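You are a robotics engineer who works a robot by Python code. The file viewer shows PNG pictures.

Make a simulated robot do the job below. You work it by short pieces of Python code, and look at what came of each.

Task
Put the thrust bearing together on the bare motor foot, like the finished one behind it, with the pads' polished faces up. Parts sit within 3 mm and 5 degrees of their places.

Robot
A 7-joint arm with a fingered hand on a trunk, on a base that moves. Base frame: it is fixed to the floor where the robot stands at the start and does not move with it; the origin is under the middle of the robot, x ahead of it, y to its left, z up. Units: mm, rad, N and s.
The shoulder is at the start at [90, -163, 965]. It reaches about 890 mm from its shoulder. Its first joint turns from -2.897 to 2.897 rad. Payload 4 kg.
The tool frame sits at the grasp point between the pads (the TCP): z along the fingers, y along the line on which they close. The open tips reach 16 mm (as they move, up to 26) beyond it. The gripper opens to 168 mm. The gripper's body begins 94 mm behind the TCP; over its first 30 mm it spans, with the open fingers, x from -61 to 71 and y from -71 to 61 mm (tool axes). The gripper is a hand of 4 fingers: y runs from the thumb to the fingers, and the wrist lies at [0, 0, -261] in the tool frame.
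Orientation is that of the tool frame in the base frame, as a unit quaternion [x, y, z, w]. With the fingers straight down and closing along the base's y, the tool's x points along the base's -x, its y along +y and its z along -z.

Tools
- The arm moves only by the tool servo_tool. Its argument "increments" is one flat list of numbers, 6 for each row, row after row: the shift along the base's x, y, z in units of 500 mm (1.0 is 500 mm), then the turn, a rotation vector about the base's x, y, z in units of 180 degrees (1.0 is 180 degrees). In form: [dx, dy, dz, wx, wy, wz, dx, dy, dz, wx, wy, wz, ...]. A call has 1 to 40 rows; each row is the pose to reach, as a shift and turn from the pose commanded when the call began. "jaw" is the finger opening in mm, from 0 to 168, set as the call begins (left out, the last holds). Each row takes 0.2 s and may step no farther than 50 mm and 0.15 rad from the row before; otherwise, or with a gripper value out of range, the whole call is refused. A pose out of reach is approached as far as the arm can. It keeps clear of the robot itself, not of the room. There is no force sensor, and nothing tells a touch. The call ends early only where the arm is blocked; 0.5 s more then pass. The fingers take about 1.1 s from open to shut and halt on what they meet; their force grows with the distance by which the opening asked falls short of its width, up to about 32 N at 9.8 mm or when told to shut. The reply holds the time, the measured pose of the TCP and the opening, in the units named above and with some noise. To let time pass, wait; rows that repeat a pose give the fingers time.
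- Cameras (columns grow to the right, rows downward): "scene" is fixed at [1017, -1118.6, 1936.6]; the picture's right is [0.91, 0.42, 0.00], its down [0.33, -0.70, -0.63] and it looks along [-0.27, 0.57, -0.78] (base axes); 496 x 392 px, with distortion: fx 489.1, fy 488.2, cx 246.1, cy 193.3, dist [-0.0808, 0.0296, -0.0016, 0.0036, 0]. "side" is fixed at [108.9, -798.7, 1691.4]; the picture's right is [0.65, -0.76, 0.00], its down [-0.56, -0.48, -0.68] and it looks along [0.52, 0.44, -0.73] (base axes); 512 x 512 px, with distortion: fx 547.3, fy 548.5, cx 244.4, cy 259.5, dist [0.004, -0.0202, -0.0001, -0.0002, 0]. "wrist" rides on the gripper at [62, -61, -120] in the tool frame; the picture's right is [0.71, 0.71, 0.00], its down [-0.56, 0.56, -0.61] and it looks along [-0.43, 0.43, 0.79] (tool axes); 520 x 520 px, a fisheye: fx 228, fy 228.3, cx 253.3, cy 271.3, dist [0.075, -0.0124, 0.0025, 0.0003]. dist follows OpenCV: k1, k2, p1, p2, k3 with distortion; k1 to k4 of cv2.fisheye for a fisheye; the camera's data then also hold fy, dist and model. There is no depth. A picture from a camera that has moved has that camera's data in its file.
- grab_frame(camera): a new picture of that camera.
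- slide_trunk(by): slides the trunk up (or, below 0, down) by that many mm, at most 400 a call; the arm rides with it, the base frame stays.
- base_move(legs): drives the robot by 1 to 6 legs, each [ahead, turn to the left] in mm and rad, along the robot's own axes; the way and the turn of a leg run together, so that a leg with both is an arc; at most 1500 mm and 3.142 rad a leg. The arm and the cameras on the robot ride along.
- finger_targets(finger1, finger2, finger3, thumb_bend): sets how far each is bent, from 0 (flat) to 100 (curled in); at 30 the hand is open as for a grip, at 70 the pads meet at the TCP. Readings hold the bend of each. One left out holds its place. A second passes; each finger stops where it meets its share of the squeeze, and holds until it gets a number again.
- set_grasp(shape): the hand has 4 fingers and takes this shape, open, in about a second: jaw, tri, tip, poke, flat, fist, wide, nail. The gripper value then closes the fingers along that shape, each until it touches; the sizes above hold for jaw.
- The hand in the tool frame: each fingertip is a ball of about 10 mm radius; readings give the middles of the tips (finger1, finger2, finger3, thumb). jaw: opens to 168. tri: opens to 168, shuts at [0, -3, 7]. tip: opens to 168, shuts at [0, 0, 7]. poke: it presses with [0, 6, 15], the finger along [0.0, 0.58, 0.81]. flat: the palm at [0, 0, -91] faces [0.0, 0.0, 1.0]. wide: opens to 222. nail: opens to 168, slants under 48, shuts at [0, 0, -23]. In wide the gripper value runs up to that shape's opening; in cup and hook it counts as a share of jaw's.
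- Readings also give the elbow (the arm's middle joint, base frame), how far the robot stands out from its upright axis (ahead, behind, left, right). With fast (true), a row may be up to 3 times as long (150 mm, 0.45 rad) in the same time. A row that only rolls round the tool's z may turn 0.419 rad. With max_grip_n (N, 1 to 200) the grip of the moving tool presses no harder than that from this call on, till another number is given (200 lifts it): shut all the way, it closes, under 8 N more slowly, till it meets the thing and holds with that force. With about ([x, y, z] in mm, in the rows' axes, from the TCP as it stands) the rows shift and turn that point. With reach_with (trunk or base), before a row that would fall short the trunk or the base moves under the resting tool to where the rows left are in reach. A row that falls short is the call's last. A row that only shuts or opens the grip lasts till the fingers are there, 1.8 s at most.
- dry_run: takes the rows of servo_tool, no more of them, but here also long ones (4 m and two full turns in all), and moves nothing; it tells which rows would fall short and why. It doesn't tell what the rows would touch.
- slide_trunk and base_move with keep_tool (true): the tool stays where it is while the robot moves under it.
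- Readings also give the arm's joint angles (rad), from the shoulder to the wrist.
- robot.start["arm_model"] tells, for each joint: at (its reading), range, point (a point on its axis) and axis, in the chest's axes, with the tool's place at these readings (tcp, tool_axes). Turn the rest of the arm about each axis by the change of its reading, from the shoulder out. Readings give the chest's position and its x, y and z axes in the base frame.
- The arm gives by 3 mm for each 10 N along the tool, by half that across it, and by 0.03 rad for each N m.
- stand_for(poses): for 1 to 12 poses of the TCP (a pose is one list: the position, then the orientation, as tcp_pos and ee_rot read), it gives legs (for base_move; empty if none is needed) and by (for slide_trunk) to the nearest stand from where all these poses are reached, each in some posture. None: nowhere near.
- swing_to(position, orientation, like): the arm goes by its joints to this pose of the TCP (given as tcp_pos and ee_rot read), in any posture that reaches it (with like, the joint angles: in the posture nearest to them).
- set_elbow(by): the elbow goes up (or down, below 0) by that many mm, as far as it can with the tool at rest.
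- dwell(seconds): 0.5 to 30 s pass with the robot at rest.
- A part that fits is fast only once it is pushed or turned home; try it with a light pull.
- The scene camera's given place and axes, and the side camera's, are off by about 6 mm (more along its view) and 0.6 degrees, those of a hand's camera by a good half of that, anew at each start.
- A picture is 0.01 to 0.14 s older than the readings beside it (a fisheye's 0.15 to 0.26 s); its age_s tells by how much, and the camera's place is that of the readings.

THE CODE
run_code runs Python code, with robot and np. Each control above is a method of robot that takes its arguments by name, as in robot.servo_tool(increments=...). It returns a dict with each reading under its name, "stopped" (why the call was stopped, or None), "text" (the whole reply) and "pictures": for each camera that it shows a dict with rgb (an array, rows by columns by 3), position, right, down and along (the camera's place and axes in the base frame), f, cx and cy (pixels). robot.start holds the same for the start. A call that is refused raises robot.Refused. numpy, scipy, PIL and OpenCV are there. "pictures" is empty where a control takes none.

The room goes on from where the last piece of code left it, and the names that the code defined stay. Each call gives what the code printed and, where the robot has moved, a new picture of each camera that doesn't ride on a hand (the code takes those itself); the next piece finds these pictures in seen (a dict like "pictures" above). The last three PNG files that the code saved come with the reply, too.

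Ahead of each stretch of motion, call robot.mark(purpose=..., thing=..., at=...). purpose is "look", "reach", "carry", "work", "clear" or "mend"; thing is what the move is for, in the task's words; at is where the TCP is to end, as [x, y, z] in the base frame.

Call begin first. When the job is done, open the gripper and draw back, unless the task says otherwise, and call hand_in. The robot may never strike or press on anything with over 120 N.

Request:
begin()

```text
The code runs in /workdir/runs/start0.
time_s: 0.0
tcp_pos: [318.5, -217.2, 1084.4]
ee_rot: [-0.001, 1.0, 0.001, 0.0]
finger_gap: 168.2
shape: jaw
bend: [30.0, 30.0, 30.0, 30.0]
fingertips: [[93.3, -0.1, 6.9], [-0.2, 93.1, 7.0], [-93.2, 0.2, 6.8], [-0.2, -93.6, 7.3]]
joint angles: [1.386, -0.92, -0.269, 1.841, -0.796, 1.569, -1.241]
elbow: [59.7, -148.3, 1308.6]
trunk travel left (down, up): [-529.0, 61.0]
robot x, y, heading: [-3.2, -0.8, -0.004]
stands out: [424.0, 255.0, 267.0, 323.0]
chest position: [-0.1, -0.5, 1047.0]
chest axes: [[1.0, 0.0, 0.0], [0.0, 1.0, 0.0], [0.0, 0.0, 1.0]]
at 0 s; pictures: scene, side
```

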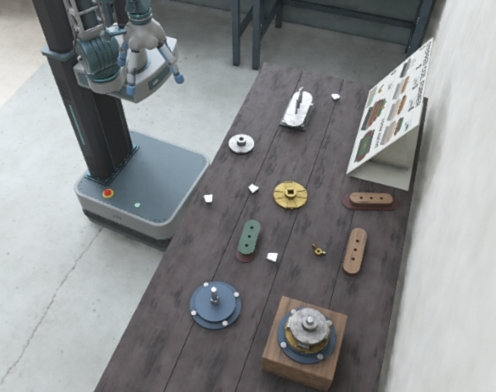

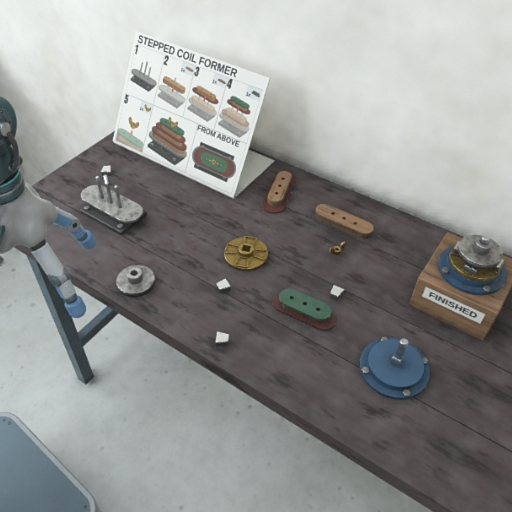

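```python
import cv2, os, pickle
from PIL import Image
print(robot.start.keys())
print({k:(v if k!='pictures' else None) for k,v in robot.start.items() if k!='text'})
P={}
for c in ['scene','side','wrist']:
    r=robot.grab_frame(camera=c)
    P[c]=r['pictures'][c]
    print(c,{k:v for k,v in P[c].items() if k!='rgb'})
def up(img,s,name,box=None):
    if box is not None:
        img=img[box[1]:box[3],box[0]:box[2]]
    im=cv2.resize(img,None,fx=s,fy=s,interpolation=cv2.INTER_CUBIC)
    Image.fromarray(im).save(name)
up(P['scene']['rgb'],4,'scene.png',(170,70,420,392))
up(P['side']['rgb'],3,'side.png',(80,130,512,420))
up(P['wrist']['rgb'],2,'wrist.png')
print(os.getcwd(),os.listdir('.'))
```

```text
dict_keys(['stopped', 'text', 'time_s', 'tcp_pos', 'ee_rot', 'finger_gap', 'shape', 'bend', 'fingertips', 'joint angles', 'elbow', 'trunk travel left (down, up)', 'robot x, y, heading', 'stands out', 'chest position', 'chest axes', 'pictures', 'arm_model'])
{'stopped': None, 'time_s': 0.0, 'tcp_pos': [318.5, -217.2, 1084.4], 'ee_rot': [-0.001, 1.0, 0.001, 0.0], 'finger_gap': 168.2, 'shape': 'jaw', 'bend': [30.0, 30.0, 30.0, 30.0], 'fingertips': [[93.3, -0.1, 6.9], [-0.2, 93.1, 7.0], [-93.2, 0.2, 6.8], [-0.2, -93.6, 7.3]], 'joint angles': [1.386, -0.92, -0.269, 1.841, -0.796, 1.569, -1.241], 'elbow': [59.7, -148.3, 1308.6], 'trunk travel left (down, up)': [-529.0, 61.0], 'robot x, y, heading': [-3.2, -0.8, -0.004], 'stands out': [424.0, 255.0, 267.0, 323.0], 'chest position': [-0.1, -0.5, 1047.0], 'chest axes': [[1.0, 0.0, 0.0], [0.0, 1.0, 0.0], [0.0, 0.0, 1.0]], 'pictures': None, 'arm_model': {'at': [1.38544, -0.91909, -0.2693, 1.8415, -0.79674, 1.56975, -1.24041], 'range': [[-2.86234, 2.86234], [-2.35619, 2.35619], [-1.46608, 2.05949], [0.03491, 2.56563], [-1.46608, 1.46608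], [-2.00713, 2.00713], [-3.00197, 3.00197]], 'point': [[60.0, 0.0, -162.7], [90.6, -163.1, -82.7], [90.6, -163.1, -2.9], [59.3, -147.3, 259.5], [248.2, -242.4, 295.1], [319.1, -218.1, 295.1], [319.1, -218.1, 225.1]], 'axis': [[0.0, 0.0, -1.0], [0.0, 0.0, -1.0], [0.4496, 0.8932, -0.0001], [0.4496, 0.8932, -0.0001], [-0.0012, 0.0005, -1.0], [-0.3244, 0.9459, 0.0009], [-0.0002, 0.0009, -1.0]], 'slides': [False, False, False, False, False, False, False], 'tcp': [319.0, -217.9, 34.3], 'tool_axes': [[-1.0, 0.0, 0.0002], [0.0, 1.0, 0.0009], [-0.0002, 0.0009, -1.0]]}}
scene {'position': array([ 1017. , -1118.6,  1936.6]), 'right': array([0.9055, 0.4243, 0.    ]), 'down': array([ 0.3289, -0.7021, -0.6315]), 'along': array([-0.2679,  0.5719, -0.7754]), 'f': 489.1, 'cx': 246.1, 'cy': 193.3, 'fy': 488.2, 'dist': array([-0.0808,  0.0296, -0.0016,  0.0036,  0.    ]), 'model': 'radial', 'age_s': 0.035}
side {'position': array([ 108.9, -798.7, 1691.4]), 'right': array([ 0.6489, -0.7609,  0.    ]), 'down': array([-0.5593, -0.4769, -0.678 ]), 'along': array([ 0.5159,  0.44  , -0.735 ]), 'f': 547.3, 'cx': 244.4, 'cy': 259.5, 'fy': 548.5, 'dist': array([ 0.004 , -0.0202, -0.0001, -0.0002,  0.    ]), 'model': 'radial', 'age_s': 0.051}
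wrist {'position': array([ 258.9, -280.2, 1203.8]), 'right': array([-0.7064,  0.7078,  0.001 ]), 'down': array([0.5585, 0.5563, 0.6153]), 'along': array([ 0.435 ,  0.4353, -0.7883]), 'f': 228.0, 'cx': 253.3, 'cy': 271.3, 'fy': 228.3, 'dist': array([ 0.075 , -0.0124,  0.0025,  0.0003]), 'model': 'fisheye', 'age_s': 0.171}
/workdir/runs/start0 ['now.json', 'wrist.png', '.link', '.new', '.mark', 'scene.png', '.shown', 'printed.txt', 'pics', 'side.png']
at 0 s; pictures: scene.png, side.png, wrist.png
```

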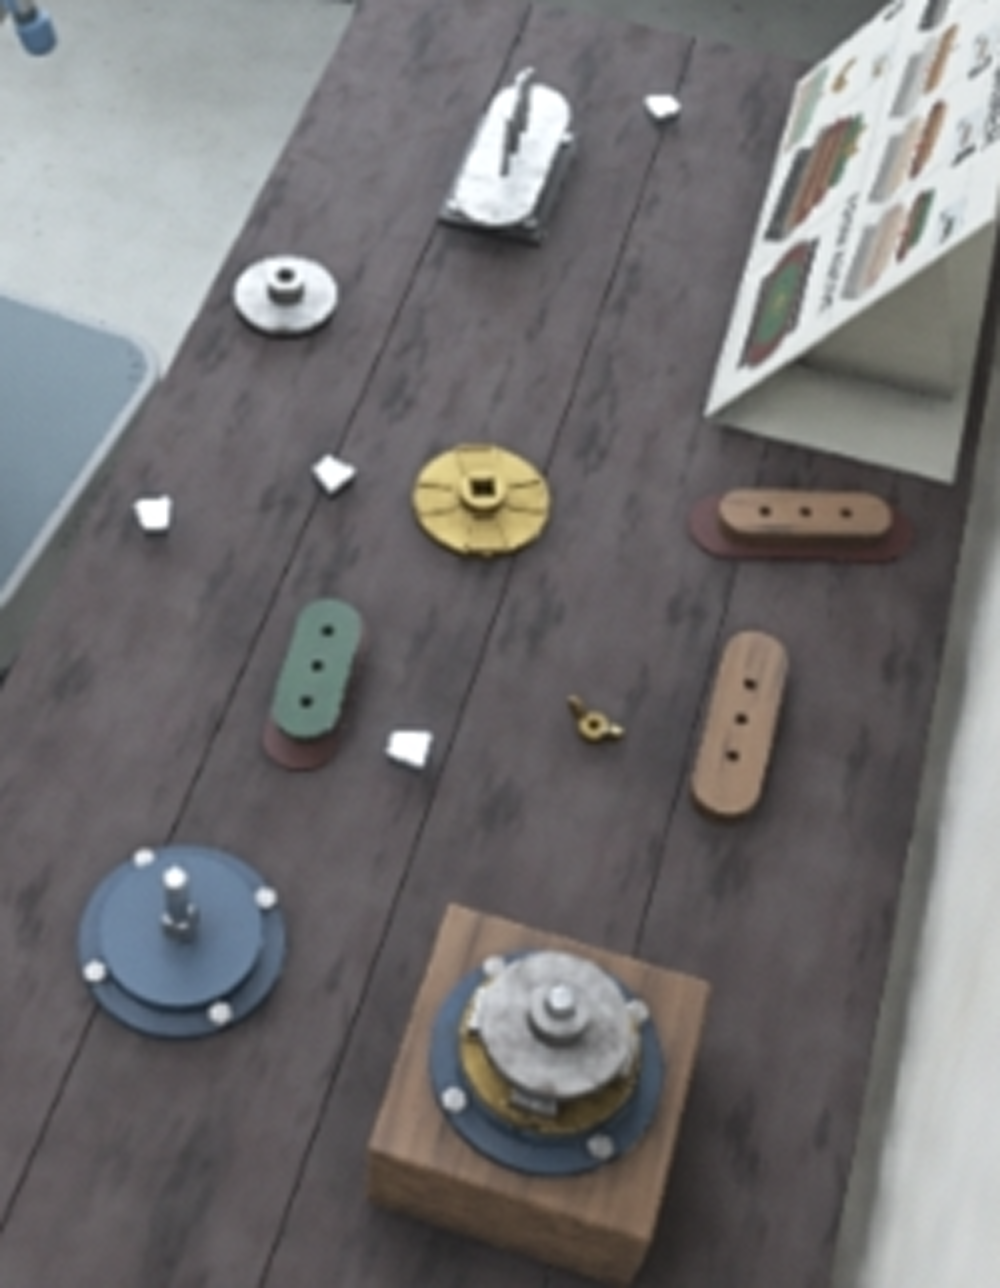

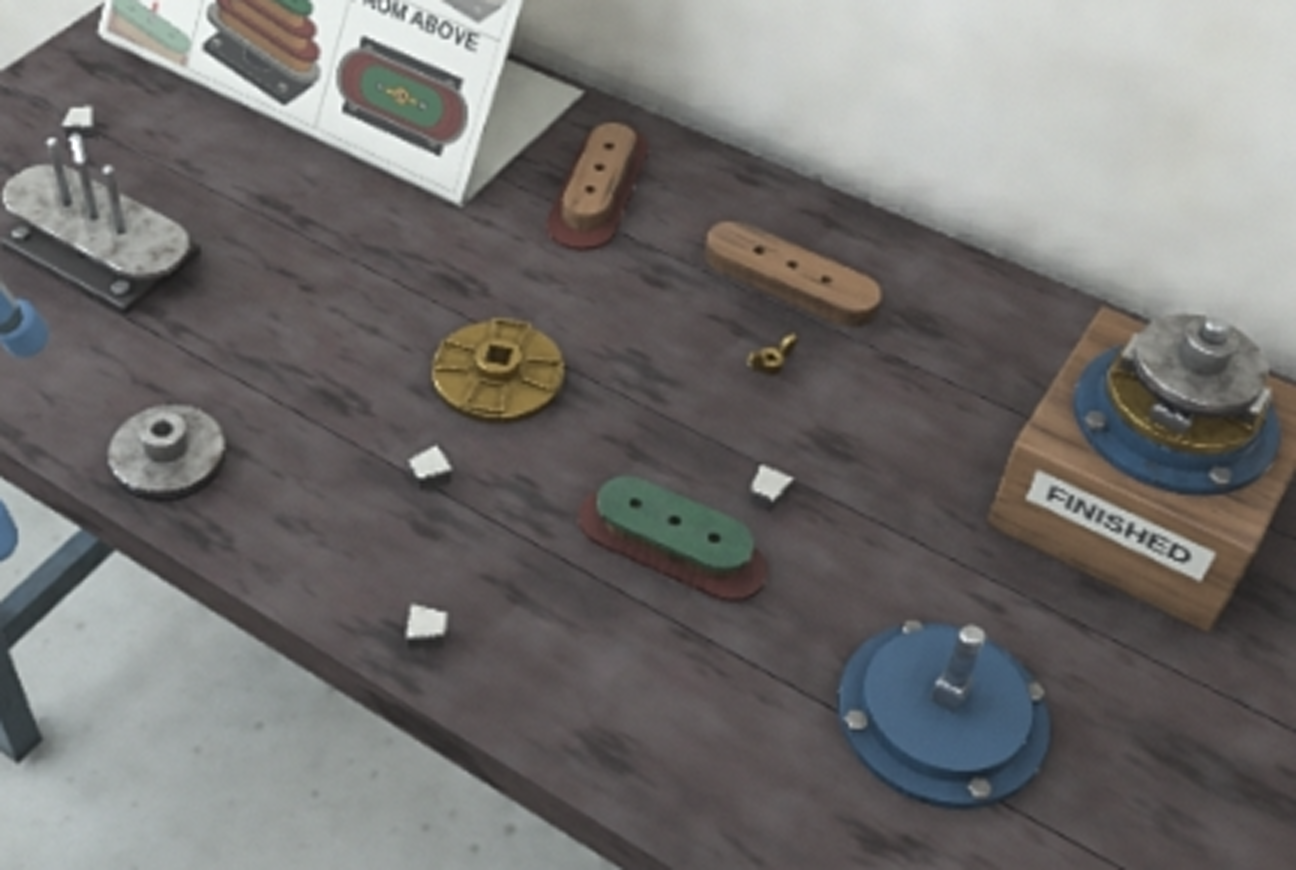

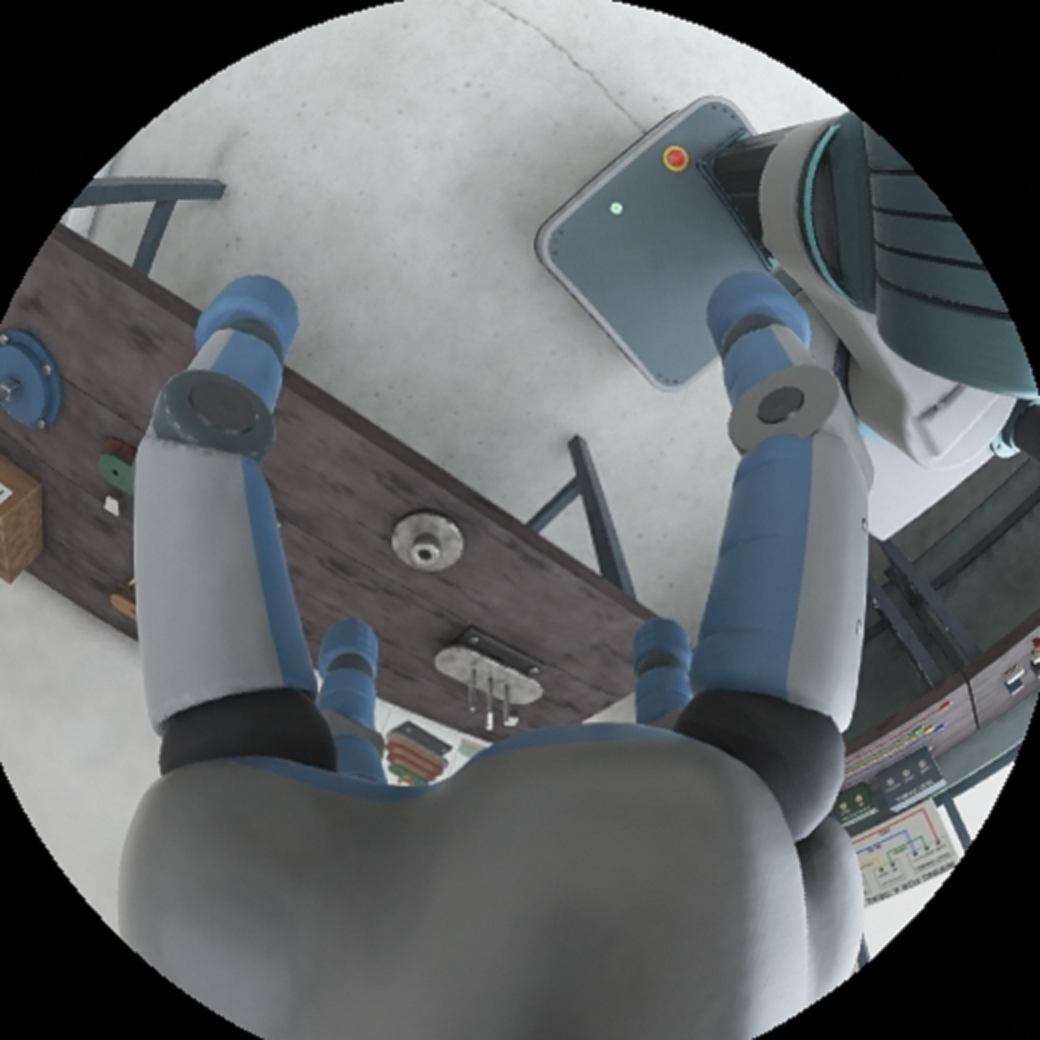

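```python
def avg(c,n=8):
    ims=[];
    for i in range(n):
        p=robot.grab_frame(camera=c)['pictures'][c]
        ims.append(p['rgb'].astype(np.float32))
    q=dict(p); q['rgb']=np.clip(np.mean(ims,0)+0.5,0,255).astype(np.uint8); q['f32']=np.mean(ims,0); q['std']=np.std(ims,0).mean()
    return q
S0={c:avg(c,12) for c in ['scene','side','wrist']}
print([S0[c]['std'] for c in S0])
def crop(p,cx,cy,h,s,gamma=1.0):
    img=p['f32'] if 'f32' in p else p['rgb'].astype(np.float32)
    M=np.array([[s,0,-(cx-h)*s],[0,s,-(cy-h)*s]],float)
    o=cv2.warpAffine(img,M,(int(2*h*s),int(2*h*s)),flags=cv2.INTER_LANCZOS4)
    o=np.clip(o,0,255)
    if gamma!=1: o=255*(o/255)**gamma
    return o.astype(np.uint8)
def save(name,rows):
    Image.fromarray(np.vstack([np.hstack(r) for r in rows])).save(name)
save('a.png',[[crop(S0['scene'],308,335,40,9),crop(S0['side'],474,263,40,9)]])
save('b.png',[[crop(S0['scene'],216,304,32,9),crop(S0['side'],395,366,40,7.2)],[crop(S0['scene'],290,195,24,12),crop(S0['side'],246,253,24,12)]])
save('c.png',[[crop(S0['scene'],x,y,10,16) for x,y in [(208,198),(253,188),(272,257),(335,96)]],[crop(S0['side'],x,y,10,16) for x,y in [(222,338),(223,285),(337,291),(106,169)]]])
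```

```text
[np.float32(0.7261802), np.float32(0.72968215), np.float32(2.291448)]
at 0 s; pictures: a.png, b.png, c.png
```

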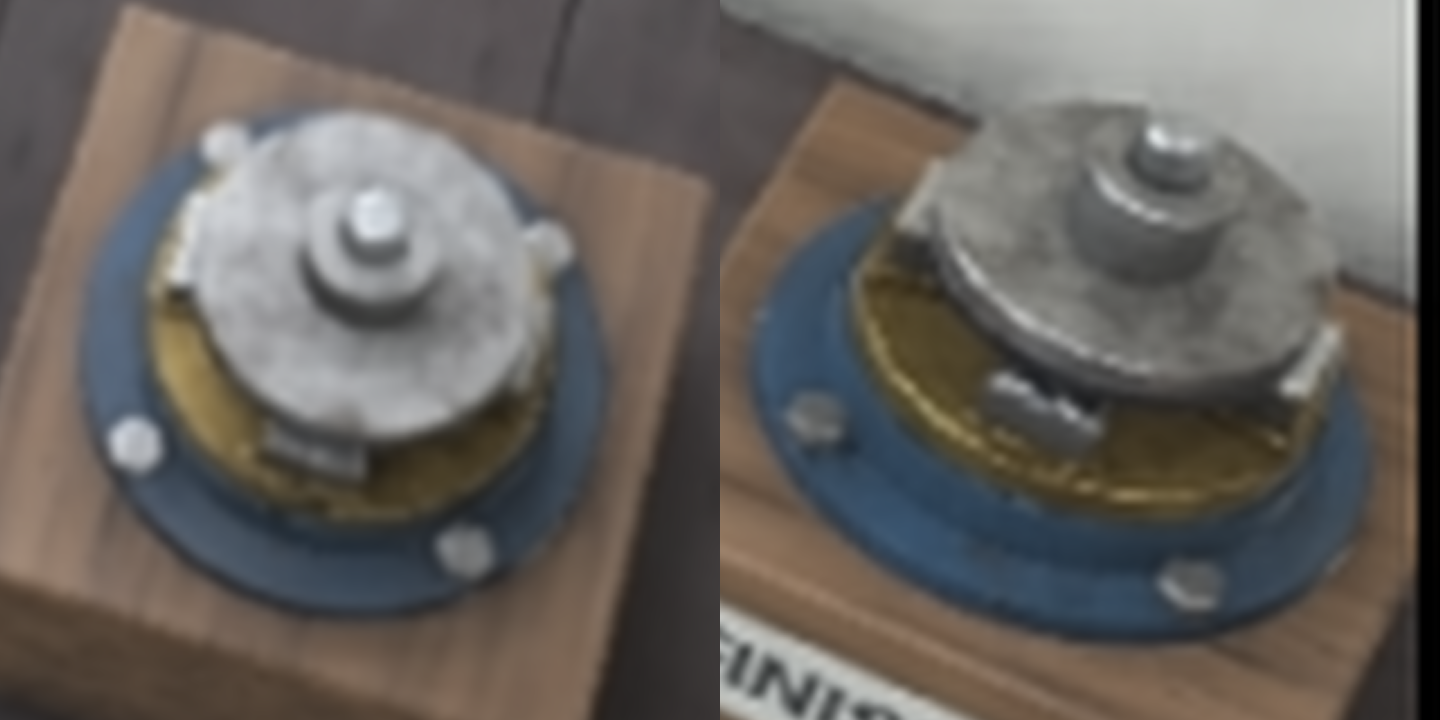

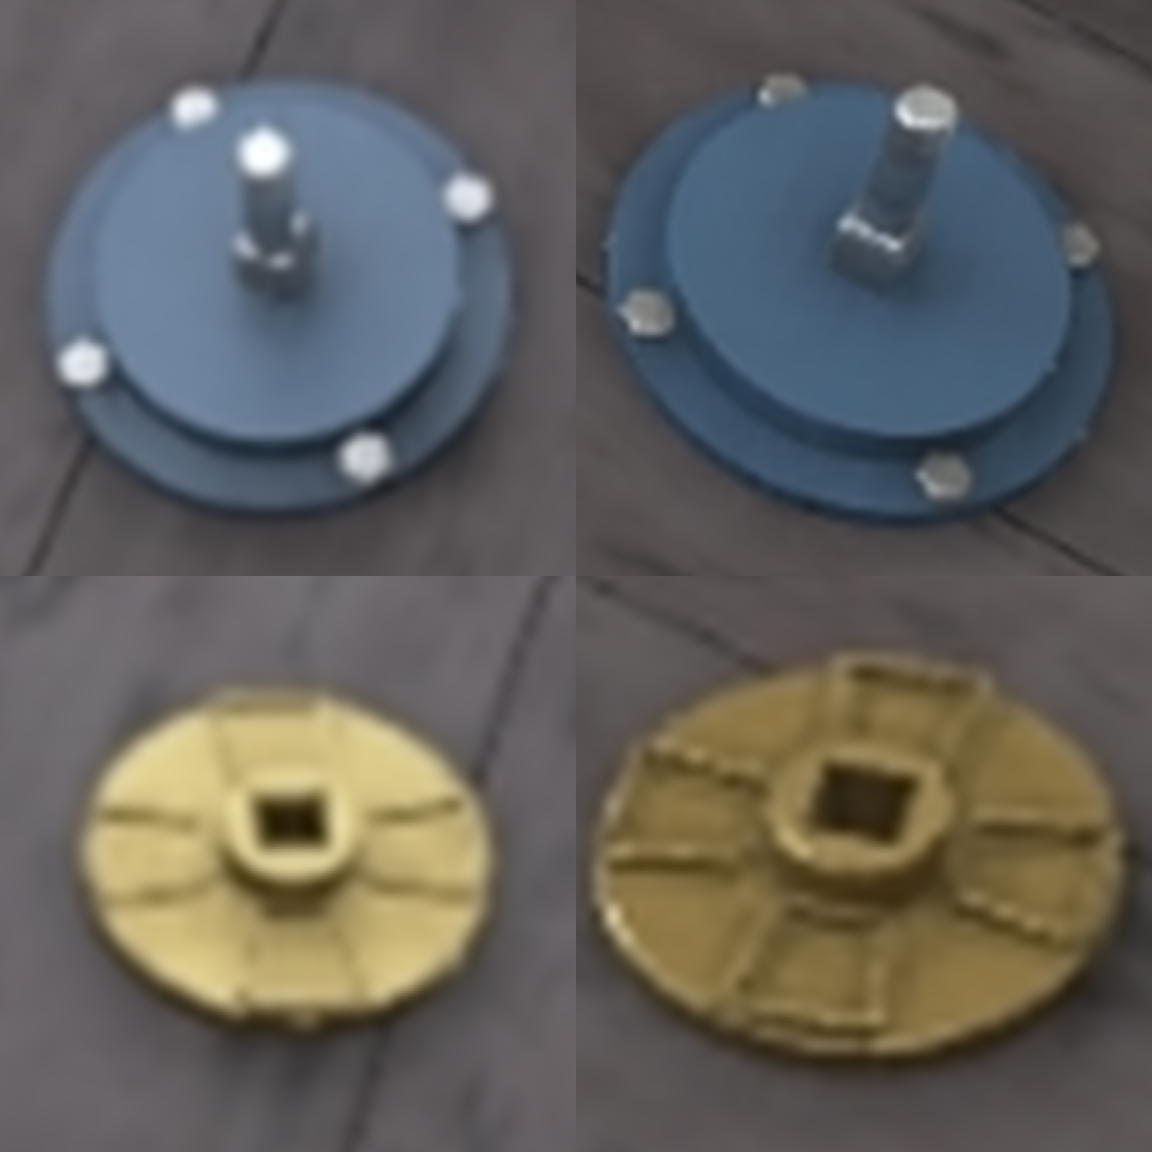

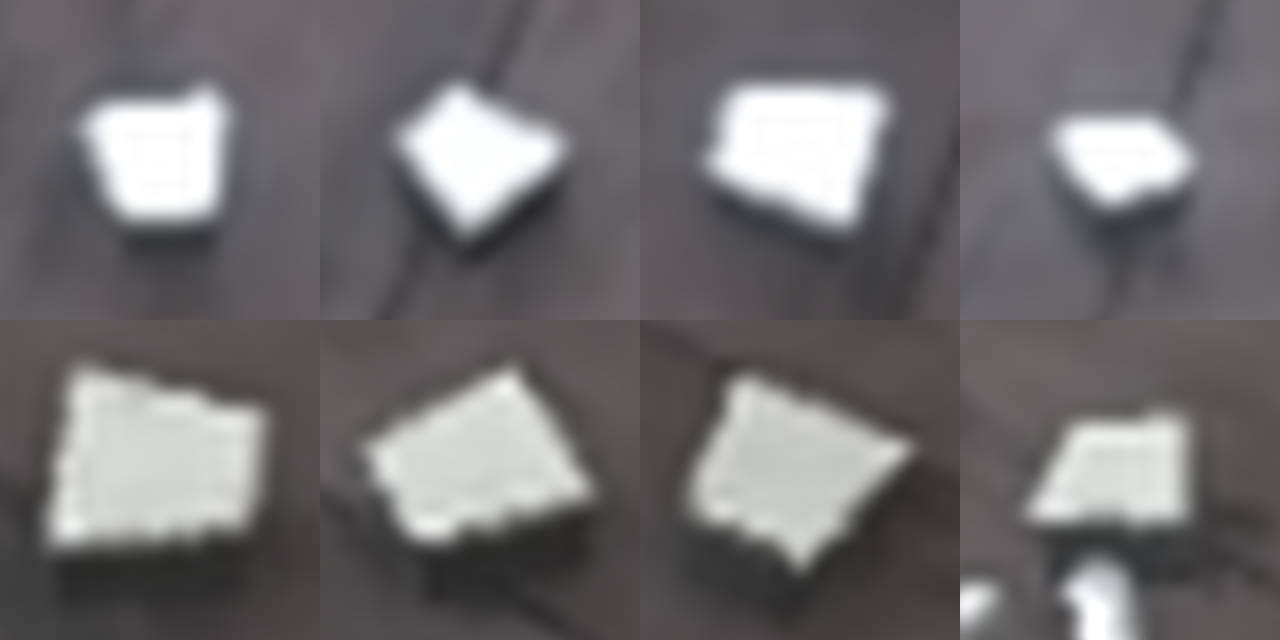

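```python
from scipy.spatial.transform import Rotation as Rot
from scipy.optimize import least_squares
def camR(p):
    R=np.array([p['right'],p['down'],p['along']],float)
    u,s,vt=np.linalg.svd(R); return u@vt
def proj(p,X):
    X=np.atleast_2d(np.asarray(X,float)); c=(X-p['position'])@camR(p).T
    d=p['dist']
    if p['model']=='fisheye':
        r=np.hypot(c[:,0],c[:,1]); th=np.arctan2(r,c[:,2])
        td=th*(1+d[0]*th**2+d[1]*th**4+d[2]*th**6+d[3]*th**8)
        s=td/np.maximum(r,1e-9); x=c[:,0]*s;y=c[:,1]*s
    else:
        a=c[:,0]/c[:,2];b=c[:,1]/c[:,2];r2=a*a+b*b
        k=1+d[0]*r2+d[1]*r2**2+d[4]*r2**3
        x=a*k+2*d[2]*a*b+d[3]*(r2+2*a*a); y=b*k+d[2]*(r2+2*b*b)+2*d[3]*a*b
    return np.c_[p['f']*x+p['cx'],p['fy']*y+p['cy']]
def ray(p,uv):
    uv=np.atleast_2d(np.asarray(uv,float)); d=p['dist']
    x=(uv[:,0]-p['cx'])/p['f'];y=(uv[:,1]-p['cy'])/p['fy']
    if p['model']=='fisheye':
        td=np.hypot(x,y); th=td.copy()
        for i in range(30):
            th=td/(1+d[0]*th**2+d[1]*th**4+d[2]*th**6+d[3]*th**8)
        s=np.sin(th)/np.maximum(td,1e-9); c=np.c_[x*s,y*s,np.cos(th)]
    else:
        a=x.copy();b=y.copy()
        for i in range(30):
            r2=a*a+b*b;k=1+d[0]*r2+d[1]*r2**2+d[4]*r2**3
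            a,b=(x-2*d[2]*a*b-d[3]*(r2+2*a*a))/k,(y-d[2]*(r2+2*b*b)-2*d[3]*a*b)/k
        c=np.c_[a,b,np.ones_like(a)];c/=np.linalg.norm(c,axis=1)[:,None]
    return c@camR(p)
def onz(p,uv,z):
    r=ray(p,uv);t=(z-p['position'][2])/r[:,2]; return p['position']+r*t[:,None]
def tri(obs):
    A=np.zeros((3,3));b=np.zeros(3)
    for p,uv in obs:
        r=ray(p,uv)[0];M=np.eye(3)-np.outer(r,r);A+=M;b+=M@p['position']
    X=np.linalg.solve(A,b)
    return X,[np.round(proj(p,X)[0]-uv,2) for p,uv in obs]
sc,sd,wr=S0['scene'],S0['side'],S0['wrist']
def cc(cx,cy,h,s,x,y): return np.array([cx-h+x/s,cy-h+y/s])
pts={
'shafttop':(cc(216,304,32,9,264,152),cc(395,366,40,7.2,924-576,107)),
'boltA':(cc(216,304,32,9,194,106),cc(395,366,40,7.2,648-576,312)),
'boltB':(cc(216,304,32,9,467,197),cc(395,366,40,7.2,782-576,91)),
'boltC':(cc(216,304,32,9,365,457),cc(395,366,40,7.2,1078-576,244)),
'boltD':(cc(216,304,32,9,83,362),cc(395,366,40,7.2,944-576,476)),
'carhole':(cc(290,195,24,12,292,820-576),cc(246,253,24,12,864-576,799-576)),
'pad1':(cc(208,198,10,16,160,157),cc(222,338,10,16,155,465-320)),
'pad2':(cc(253,188,10,16,474-320,157),cc(223,285,10,16,474-320,465-320)),
'pad3':(cc(272,257,10,16,797-640,150),cc(337,291,10,16,788-640,465-320)),
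'pad4':(cc(335,96,10,16,1122-960,157),cc(106,169,10,16,1122-960,472-320)),
'fintop':(cc(308,335,40,9,372,214),cc(474,263,40,9,1172-720,137)),
'runhole':(np.array([170+285/4-0.4,70+275/4-.4]),np.array([80+162/3-.33,130+428/3-.33])),
}
for k,(a,b) in pts.items():
    X,e=tri([(sc,a),(sd,b)]);print(k,X.round(1),e)
print(tri([(sc,pts['runhole'][0]),(sd,pts['runhole'][1]),(wr,np.array([424/2-.25,553/2-.25]))]))
```

```text
shafttop [ 708.4 -651.6  888.3] [array([-1.21,  1.59]), array([-1.66, -2.26])]
boltA [ 661.8 -615.2  815.2] [array([-1.37,  1.78]), array([-1.85, -2.66])]
boltB [ 744.7 -606.2  812.8] [array([-1.21,  1.66]), array([-1.61, -2.26])]
boltC [ 753.4 -689.1  812.2] [array([-1.4 ,  1.77]), array([-1.86, -2.45])]
boltD [ 670.6 -696.7  812.5] [array([-1.22,  1.46]), array([-1.65, -2.23])]
carhole [ 748.5 -251.7  829.2] [array([-1.46,  2.77]), array([-2.13, -3.57])]
pad1 [ 539.6 -369.3  824.4] [array([-1.28,  2.08]), array([-1.95, -3.19])]
pad2 [ 640.9 -279.7  822.4] [array([-1.33,  2.42]), array([-2.03, -3.35])]
pad3 [ 784.2 -468.6  817. ] [array([-1.32,  2.08]), array([-1.75, -2.67])]
pad4 [731.8 205.2 831.1] [array([-1.43,  3.86]), array([-2.85, -4.92])]
fintop [ 948.9 -666.3  970.4] [array([-1.44,  2.16]), array([-1.83, -2.38])]
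runhole [ 531.3 -130.7  846.1] [array([-1.29,  2.77]), array([-2.4 , -3.99])]
(array([ 530.33237715, -130.34839449,  843.7792461 ]), [array([-1.52,  3.14]), array([-2.7 , -3.04]), array([-0.08,  1.55])])
at 0 s; pictures: none, as the robot has not moved
```

```python
print(onz(sd,[[34,185],[250,361],[440,505]],803).round(0))
print(onz(sc,[[260,70],[210,165],[97,388]],803).round(0))
print('sign',onz(sd,[[113,140],[234,197],[274,160]],803).round(0))
def quat(yaw):
    # fingers straight down; yaw (deg) about base z from the start orientation
    return (Rot.from_euler('z',yaw,degrees=True)*Rot.from_quat([0,1,0,0])).as_quat()
poses=[[748,-252,815],[708,-652,830],[708,-652,930],[540,-369,815],[641,-280,815],[784,-469,815],[732,205,815],[732,205,920],[531,-131,825]]
for sub in [poses,poses[:6]+poses[8:]]:
    r=robot.stand_for(poses=[list(p)+list(quat(0)) for p in sub]); print(r['text'] if r else r)
up(sc['rgb'],5,'a.png',(30,0,250,260))
```

```text
[[ 582.  303.  803.]
 [ 542. -444.  803.]
 [ 534. -838.  803.]]
[[ 417.  285.  803.]
 [ 474. -227.  803.]
 [ 560. -952.  803.]]
sign [[ 838.  300.  803.]
 [ 875. -112.  803.]
 [1056.  -94.  803.]]
legs: [[0.0, -0.785], [318.2, 0.0], [0.0, 1.833]]
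by: 0.0
legs: [[0.0, -0.927], [375.0, 0.0], [0.0, 0.927]]
by: 0.0
at 0 s; pictures: scene, side, a.png
```

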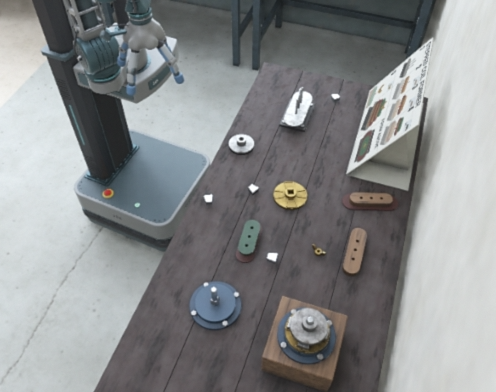

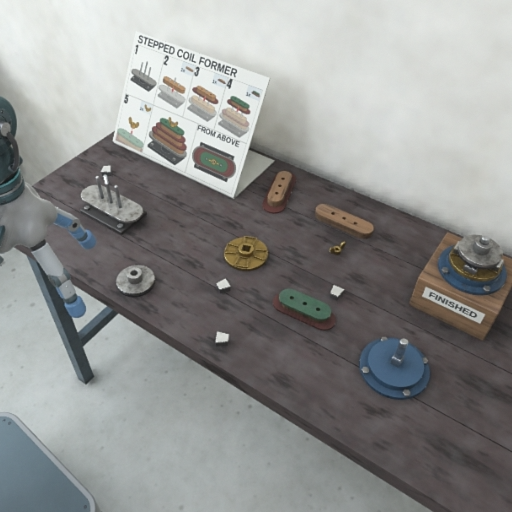

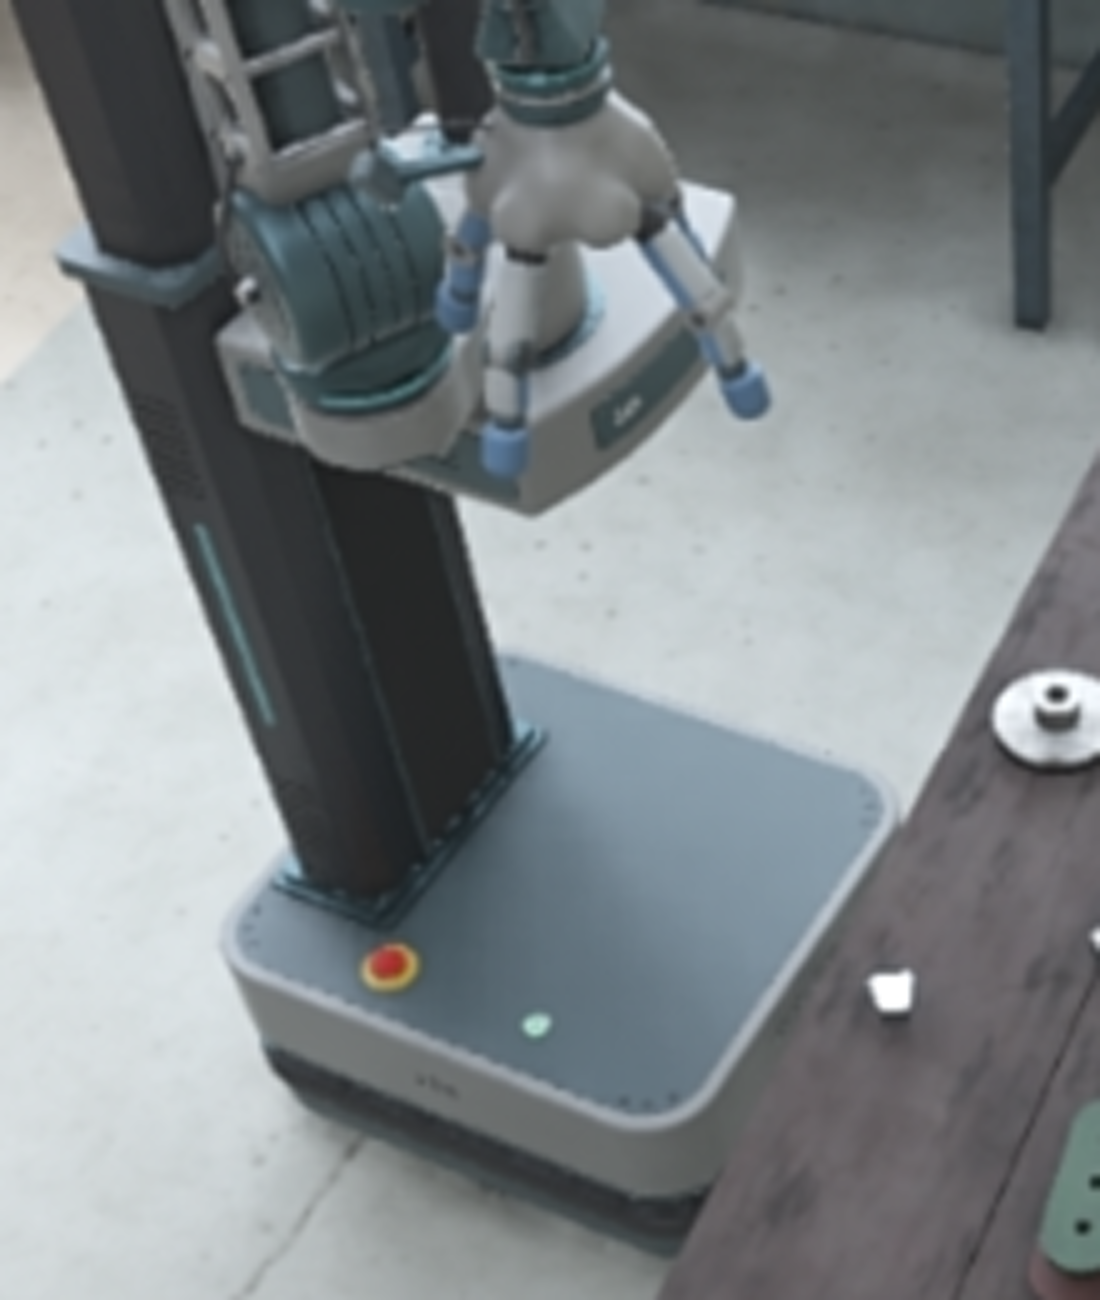

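```python
am=robot.start['arm_model']
Q0=np.array(am['at']);AX=np.array(am['axis']);AX/=np.linalg.norm(AX,axis=1)[:,None];PT=np.array(am['point']);RG=np.array(am['range'])
TA=np.array(am['tool_axes']).T
def fk(q):
    R=np.eye(3);t=np.zeros(3);pts=[]
    for i in range(7):
        pts.append(R@PT[i]+t)
        Ri=Rot.from_rotvec(AX[i]*(q[i]-Q0[i])).as_matrix()
        t=R@(PT[i]-Ri@PT[i])+t;R=R@Ri
    return R@np.array(am['tcp'])+t,R@TA,np.array(pts)
def Rz(a): return Rot.from_euler('z',a,degrees=True).as_matrix()
def Rt(yaw): return Rot.from_quat(quat(yaw)).as_matrix()
def ik(p,R,base,q0,zc=1047,w=0.3):
    Rb=Rz(np.degrees(base[2]));pl=Rb.T@(np.array(p,float)-[base[0],base[1],zc]);Rl=Rb.T@R
    def f(q):
        a,b,_=fk(q);return np.r_[a-pl,200*Rot.from_matrix(b@Rl.T).as_rotvec(),w*(q-q0)]
    s=least_squares(f,np.clip(q0,RG[:,0]+.02,RG[:,1]-.02),bounds=(RG[:,0]+.01,RG[:,1]-.01))
    return s.x,np.linalg.norm(s.fun[:6])
# chest corners seen by the scene camera
for uv in [(136,103),(135,92),(177,39),(179,57),(74,68)]:
    print(uv,[onz(sc,[uv],z).round(0)[0].tolist() for z in (760,800,840,880)])
print('leg foot',tri([(sd,np.array([85,381.])),(wr,np.array([288,219.]))]))
print('leg foot2',onz(wr,[[111,94]],0), onz(wr,[[288,219]],0),onz(sd,[[85,381]],0))
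print('base corners',onz(sc,[[208,160],[158,225],[76,190]],200))
for base in [(225,-225,1.047),(225,-225,0.1),(240,-250,0.1),(225,-300,0),(220,-200,0.1)]:
    print(base)
    for p in poses:
        q,e=ik(p,Rt(0),base,Q0);print('  ',p,q.round(2),round(e,1))
```

```text
(136, 103) [[60.0, -34.0, 760.0], [93.0, -71.0, 800.0], [125.0, -108.0, 840.0], [158.0, -145.0, 880.0]]
(135, 92) [[21.0, 18.0, 760.0], [55.0, -21.0, 800.0], [89.0, -59.0, 840.0], [123.0, -98.0, 880.0]]
(177, 39) [[-13.0, 388.0, 760.0], [22.0, 337.0, 800.0], [57.0, 286.0, 840.0], [92.0, 234.0, 880.0]]
(179, 57) [[60.0, 280.0, 760.0], [93.0, 232.0, 800.0], [126.0, 185.0, 840.0], [158.0, 137.0, 880.0]]
(74, 68) [[-290.0, 43.0, 760.0], [-245.0, 3.0, 800.0], [-201.0, -36.0, 840.0], [-156.0, -76.0, 880.0]]
leg foot (array([495.29509192, 239.06931929,  38.75543542]), [array([ 1.69, -1.4 ]), array([ 1.  , -0.77])])
leg foot2 [[ 628.85712175 -919.3729977     0.        ]] [[510.55403684 256.05031914   0.        ]] [[497.00826102 263.48935719   0.        ]]
base corners [[ 160.73889191  272.82612669  200.        ]
 [ 144.18851424 -163.2836633   200.        ]
 [-310.07183731 -157.07573847  200.        ]]
(225, -225, 1.047)
   [748, -252, 815] [ 1.72 -0.74  0.45  1.96 -0.    0.73 -1.5 ] 0.0
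   [708, -652, 830] [ 2.08 -0.3   0.88  1.14 -0.    1.12 -2.31] 0.0
   [708, -652, 930] [ 2.05 -0.25  0.77  0.98 -0.    1.39 -2.32] 0.0
   [540, -369, 815] [ 2.23 -1.    0.05  2.56 -0.    0.53 -1.76] 0.0
   [641, -280, 815] [ 1.86 -0.86  0.19  2.37 -0.    0.58 -1.52] 0.0
   [784, -469, 815] [ 1.9  -0.47  0.73  1.47 -0.    0.94 -1.96] 0.0
   [732, 205, 815] [ 0.9  -0.7   0.8   1.35 -0.    1.   -0.72] 0.0
   [732, 205, 920] [ 0.86 -0.64  0.63  1.25 -0.    1.26 -0.74] 0.0
   [531, -131, 825] [ 1.83 -1.57  0.01  2.56 -0.    0.58 -0.78] 0.0
(225, -225, 0.1)
   [748, -252, 815] [ 1.03 -1.2   0.49  1.9  -0.    0.76 -1.3 ] 0.0
   [708, -652, 830] [ 1.4  -0.68  0.75  1.38 -0.    1.01 -2.19] 0.0
   [708, -652, 930] [ 1.36 -0.62  0.6   1.26 -0.    1.28 -2.21] 0.0
   [540, -369, 815] [ 1.49 -1.45  0.05  2.56 -0.    0.53 -1.51] 0.0
   [641, -280, 815] [ 1.18 -1.38  0.24  2.29 -0.    0.61 -1.27] 0.0
   [784, -469, 815] [ 1.21 -0.87  0.67  1.58 -0.    0.89 -1.81] 0.0
   [732, 205, 815] [ 0.03 -0.9   0.91  1.14 -0.    1.09 -0.6 ] 0.0
   [732, 205, 920] [-0.03 -0.82  0.75  1.06 -0.    1.34 -0.61] 0.0
   [531, -131, 825] [ 1.05 -1.93  0.15  2.38 -0.    0.62 -0.59] 0.0
(240, -250, 0.1)
   [748, -252, 815] [ 1.01 -1.25  0.46  1.95 -0.    0.74 -1.23] 0.0
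   [708, -652, 830] [ 1.44 -0.75  0.67  1.52 -0.    0.95 -2.16] 0.0
   [708, -652, 930] [ 1.4  -0.7   0.51  1.41 -0.    1.22 -2.17] 0.0
   [540, -369, 815] [ 1.56 -1.64  0.05  2.56 -0.    0.53 -1.39] 0.0
   [641, -280, 815] [ 1.15 -1.44  0.21  2.34 -0.    0.59 -1.18] 0.0
   [784, -469, 815] [ 1.22 -0.94  0.61  1.68 -0.    0.85 -1.75] 0.0
   [732, 205, 815] [-0.03 -0.88  0.93  1.1  -0.    1.11 -0.56] 0.0
   [732, 205, 920] [-0.1  -0.79  0.77  1.02 -0.    1.35 -0.58] 0.0
   [531, -131, 825] [ 1.04 -2.01  0.18  2.33 -0.    0.63 -0.49] 0.0
(225, -300, 0)
   [748, -252, 815] [ 0.84 -1.29  0.53  1.83 -0.    0.79 -1.12] 0.0
   [708, -652, 830] [ 1.33 -0.86  0.61  1.62 -0.    0.91 -2.03] 0.0
   [708, -652, 930] [ 1.28 -0.81  0.44  1.52 -0.    1.18 -2.04] 0.0
   [540, -369, 815] [ 1.28 -1.69  0.05  2.56 -0.    0.53 -1.16] 0.0
   [641, -280, 815] [ 1.   -1.54  0.3   2.21 -0.    0.64 -1.03] 0.0
   [784, -469, 815] [ 1.07 -1.01  0.62  1.67 -0.    0.85 -1.63] 0.0
   [732, 205, 815] [-0.38 -0.61  1.09  0.82 -0.    1.24 -0.58] 0.0
   [732, 205, 920] [-0.48 -0.48  0.95  0.69 -0.    1.5  -0.61] 0.0
   [531, -131, 825] [ 0.86 -1.99  0.31  2.14 -0.    0.69 -0.44] 0.0
(220, -200, 0.1)
   [748, -252, 815] [ 1.06 -1.16  0.5   1.88 -0.    0.77 -1.37] 0.0
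   [708, -652, 830] [ 1.38 -0.61  0.82  1.26 -0.    1.07 -2.24] 0.0
   [708, -652, 930] [ 1.33 -0.55  0.68  1.14 -0.    1.33 -2.25] 0.0
   [540, -369, 815] [ 1.46 -1.31  0.05  2.56 -0.    0.53 -1.63] 0.0
   [641, -280, 815] [ 1.22 -1.33  0.25  2.27 -0.    0.62 -1.36] 0.0
   [784, -469, 815] [ 1.21 -0.82  0.71  1.51 -0.    0.92 -1.86] 0.0
   [732, 205, 815] [ 0.11 -0.96  0.88  1.2  -0.    1.06 -0.62] 0.0
   [732, 205, 920] [ 0.04 -0.88  0.71  1.13 -0.    1.31 -0.63] 0.0
   [531, -131, 825] [ 1.08 -1.88  0.11  2.43 -0.    0.6  -0.67] 0.0
at 0 s; pictures: none, as the robot has not moved
```

```python
SN=[]
def snap(name,nw=10,nf=4):
    d={'name':name};pos=[];qs=[];cp=[];cR=[];ft=[];gap=[]
    for c,n in (('wrist',nw),('scene',nf),('side',nf)):
        ims=[]
        for i in range(n):
            r=robot.grab_frame(camera=c);p=r['pictures'][c];ims.append(p['rgb'].astype(np.float32))
            pos.append(r['tcp_pos']);qs.append(r['ee_rot']);ft.append(r['fingertips']);gap.append(r['finger_gap'])
            if c=='wrist':
                Rr=Rot.from_quat(r['ee_rot']).as_matrix()
                cp.append(Rr.T@(p['position']-np.array(r['tcp_pos'])));cR.append(Rr.T@camR(p).T)
        if n:
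            q=dict(p);q['f32']=np.mean(ims,0);q['rgb']=np.clip(q['f32']+.5,0,255).astype(np.uint8);d[c]=q
    d['pos']=np.mean(pos,0);d['R']=Rot.from_quat(qs).mean().as_matrix();d['ft']=np.mean(ft,0);d['gap']=np.mean(gap)
    d['psd']=np.std(pos,0);d['cp']=np.mean(cp,0);d['cR']=Rot.from_matrix(cR).mean().as_matrix();d['cpsd']=np.std(cp,0)
    d['rsd']=np.degrees(np.std((Rot.from_quat(qs)*Rot.from_matrix(d['R']).inv()).as_rotvec(),0))
    d['q']=r['joint angles'];d['base']=r['robot x, y, heading'];d['bend']=r['bend'];d['chest']=r['chest position']
    SN.append(d);return d
def ypr(R): return Rot.from_matrix(R@Rt(0).T).as_euler('xyz',degrees=True)
def info(d): print(d['name'],'pos',d['pos'].round(2),'rpy',ypr(d['R']).round(2),'gap',round(d['gap'],1),'\n ft',d['ft'].round(1).tolist(),'bend',d['bend'],'\n q',d['q'],'base',d['base'],'chest',d['chest'])
s0=snap('start');info(s0);print(s0['psd'],s0['rsd'],s0['cp'],s0['cpsd'],s0['cR'])
bx,by,bh=195,-220,0.1
a=np.arctan2(by,bx);L=np.hypot(bx,by)
end=np.array([bx,by,0])+Rz(np.degrees(bh))@s0['pos']
robot.mark(purpose='reach',thing='brass pad carrier of the thrust bearing',at=end.round(0).tolist())
r=robot.base_move(legs=[[0,float(a)],[float(L),0],[0,float(bh-a)]]);print(r['text'])
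s1=snap('stand');info(s1)
up(s1['wrist']['rgb'],2,'w.png')
```

```text
Traceback (most recent call last):
  File "code6", line 22, in <module>
    s0=snap('start');info(s0);print(s0['psd'],s0['rsd'],s0['cp'],s0['cpsd'],s0['cR'])
  File "code6", line 9, in snap
    pos.append(r['tcp_pos']);qs.append(r['ee_rot']);ft.append(r['fingertips']);gap.append(r['finger_gap'])
               ~^^^^^^^^^^^
KeyError: 'tcp_pos'
at 0 s; pictures: none, as the robot has not moved
```

```python
r=robot.grab_frame(camera='wrist');print({k:v for k,v in r.items() if k!='pictures'})
for i in range(4):
    p=robot.grab_frame(camera='wrist')['pictures']['wrist'];print(p['position'],p['right'],p['down'],p['along'],p['age_s'])
print([m for m in dir(robot) if not m.startswith('_')])
r=robot.dry_run(increments=[0,0,0,0,0,0]);print({k:v for k,v in r.items() if k!='pictures'})
```

```text
{'stopped': None, 'text': 'taken', 'taken': ''}
[ 258.9 -280.2 1203.8] [-0.7064  0.7078  0.001 ] [0.5585 0.5563 0.6153] [ 0.435   0.4353 -0.7883] 0.171
[ 258.9 -280.2 1203.8] [-0.7064  0.7078  0.001 ] [0.5585 0.5563 0.6153] [ 0.435   0.4353 -0.7883] 0.171
[ 258.9 -280.2 1203.8] [-0.7064  0.7078  0.001 ] [0.5585 0.5563 0.6153] [ 0.435   0.4353 -0.7883] 0.171
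[ 258.9 -280.2 1203.8] [-0.7064  0.7078  0.001 ] [0.5585 0.5563 0.6153] [ 0.435   0.4353 -0.7883] 0.171
['Refused', 'start']
{'stopped': None, 'text': 'every row is in reach\nfingertips at the last pose, as now bent (base frame): [[226.0, -218.0, 1075.0], [319.0, -125.0, 1075.0], [412.0, -218.0, 1075.0], [319.0, -311.0, 1075.0]]', 'every row is in reach': '', 'fingertips at the last pose, as now bent (base frame)': [[226.0, -218.0, 1075.0], [319.0, -125.0, 1075.0], [412.0, -218.0, 1075.0], [319.0, -311.0, 1075.0]]}
at 0 s; pictures: scene, side
```

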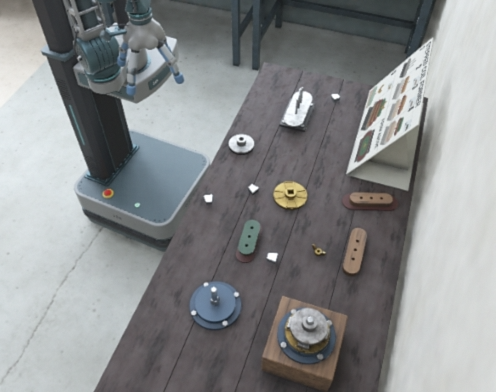

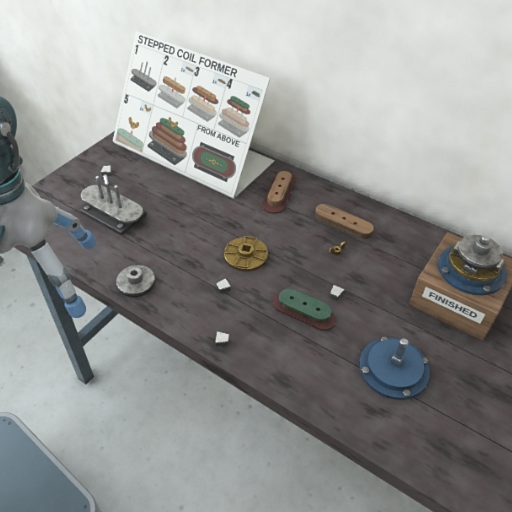

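```python
SN=[];LAST=[robot.start];PAIRS=[]
def snap(name,nw=8,nf=3):
    d={'name':name};r=LAST[0]
    for c,n in (('wrist',nw),('scene',nf),('side',nf)):
        ims=[]
        for i in range(n):
            p=robot.grab_frame(camera=c)['pictures'][c];ims.append(p['rgb'].astype(np.float32))
        if n:
            q=dict(p);q['f32']=np.mean(ims[1:] if n>3 else ims,0);q['rgb']=np.clip(q['f32']+.5,0,255).astype(np.uint8);d[c]=q
    d['pos']=np.array(r['tcp_pos']);d['R']=Rot.from_quat(r['ee_rot']).as_matrix();d['ft']=np.array(r['fingertips']);d['gap']=r['finger_gap']
    w=d['wrist'];d['cp']=d['R'].T@(w['position']-d['pos']);d['cR']=d['R'].T@camR(w).T
    d['q']=r['joint angles'];d['base']=r['robot x, y, heading'];d['bend']=r['bend'];d['chest']=r['chest position']
    SN.append(d);return d
def info(d): print(d['name'],'pos',d['pos'].round(2),'rpy',ypr(d['R']).round(2),'gap',round(d['gap'],1),'cam in tool',d['cp'].round(1),'\n ft',d['ft'].round(1).tolist(),'bend',d['bend'],'\n q',d['q'],'base',d['base'],'chest',d['chest'])
s0=snap('start');info(s0)
bx,by,bh=195,-220,0.1
a=np.arctan2(by,bx);L=np.hypot(bx,by)
end=np.array([bx,by,0])+Rz(np.degrees(bh))@s0['pos']
robot.mark(purpose='reach',thing='pad carrier of the thrust bearing',at=end.round(0).tolist())
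r=robot.base_move(legs=[[0,float(a)],[float(L),0],[0,float(bh-a)]]);LAST[0]=r;print(r['text'])
s1=snap('stand');info(s1)
up(s1['wrist']['rgb'],2,'w.png')
```

```text
start pos [ 318.5 -217.2 1084.4] rpy [ 0.11 -0.    0.11] gap 168.2 cam in tool [  59.7  -62.6 -119.5] 
 ft [[93.3, -0.1, 6.9], [-0.2, 93.1, 7.0], [-93.2, 0.2, 6.8], [-0.2, -93.6, 7.3]] bend [30.0, 30.0, 30.0, 30.0] 
 q [1.386, -0.92, -0.269, 1.841, -0.796, 1.569, -1.241] base [-3.2, -0.8, -0.004] chest [-0.1, -0.5, 1047.0]
time_s: 6.6
tcp_pos: [529.0, -387.6, 1085.6]
ee_rot: [-0.058, 0.998, 0.001, 0.0]
finger_gap: 168.2
shape: jaw
bend: [30.0, 30.0, 30.0, 30.0]
fingertips: [[93.3, -0.1, 6.9], [-0.2, 93.1, 7.0], [-93.2, 0.2, 6.8], [-0.2, -93.6, 7.3]]
joint angles: [1.396, -0.932, -0.26, 1.833, -0.803, 1.571, -1.232]
elbow: [263.1, -347.5, 1309.4]
trunk travel left (down, up): [-529.0, 61.0]
robot x, y, heading: [184.8, -207.4, 0.113]
stands out: [424.0, 264.0, 267.0, 324.0]
chest position: [186.4, -206.1, 1047.3]
chest axes: [[0.9935, 0.114, 0.0001], [-0.114, 0.9935, 0.0001], [-0.0001, -0.0001, 1.0]]
stand pos [ 529.  -387.6 1085.6] rpy [ 0.11 -0.01  6.65] gap 168.2 cam in tool [  61.5  -62.3 -118.5] 
 ft [[93.3, -0.1, 6.9], [-0.2, 93.1, 7.0], [-93.2, 0.2, 6.8], [-0.2, -93.6, 7.3]] bend [30.0, 30.0, 30.0, 30.0] 
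 q [1.396, -0.932, -0.26, 1.833, -0.803, 1.571, -1.232] base [184.8, -207.4, 0.113] chest [186.4, -206.1, 1047.3]
at 7 s; pictures: scene, side, w.png
```

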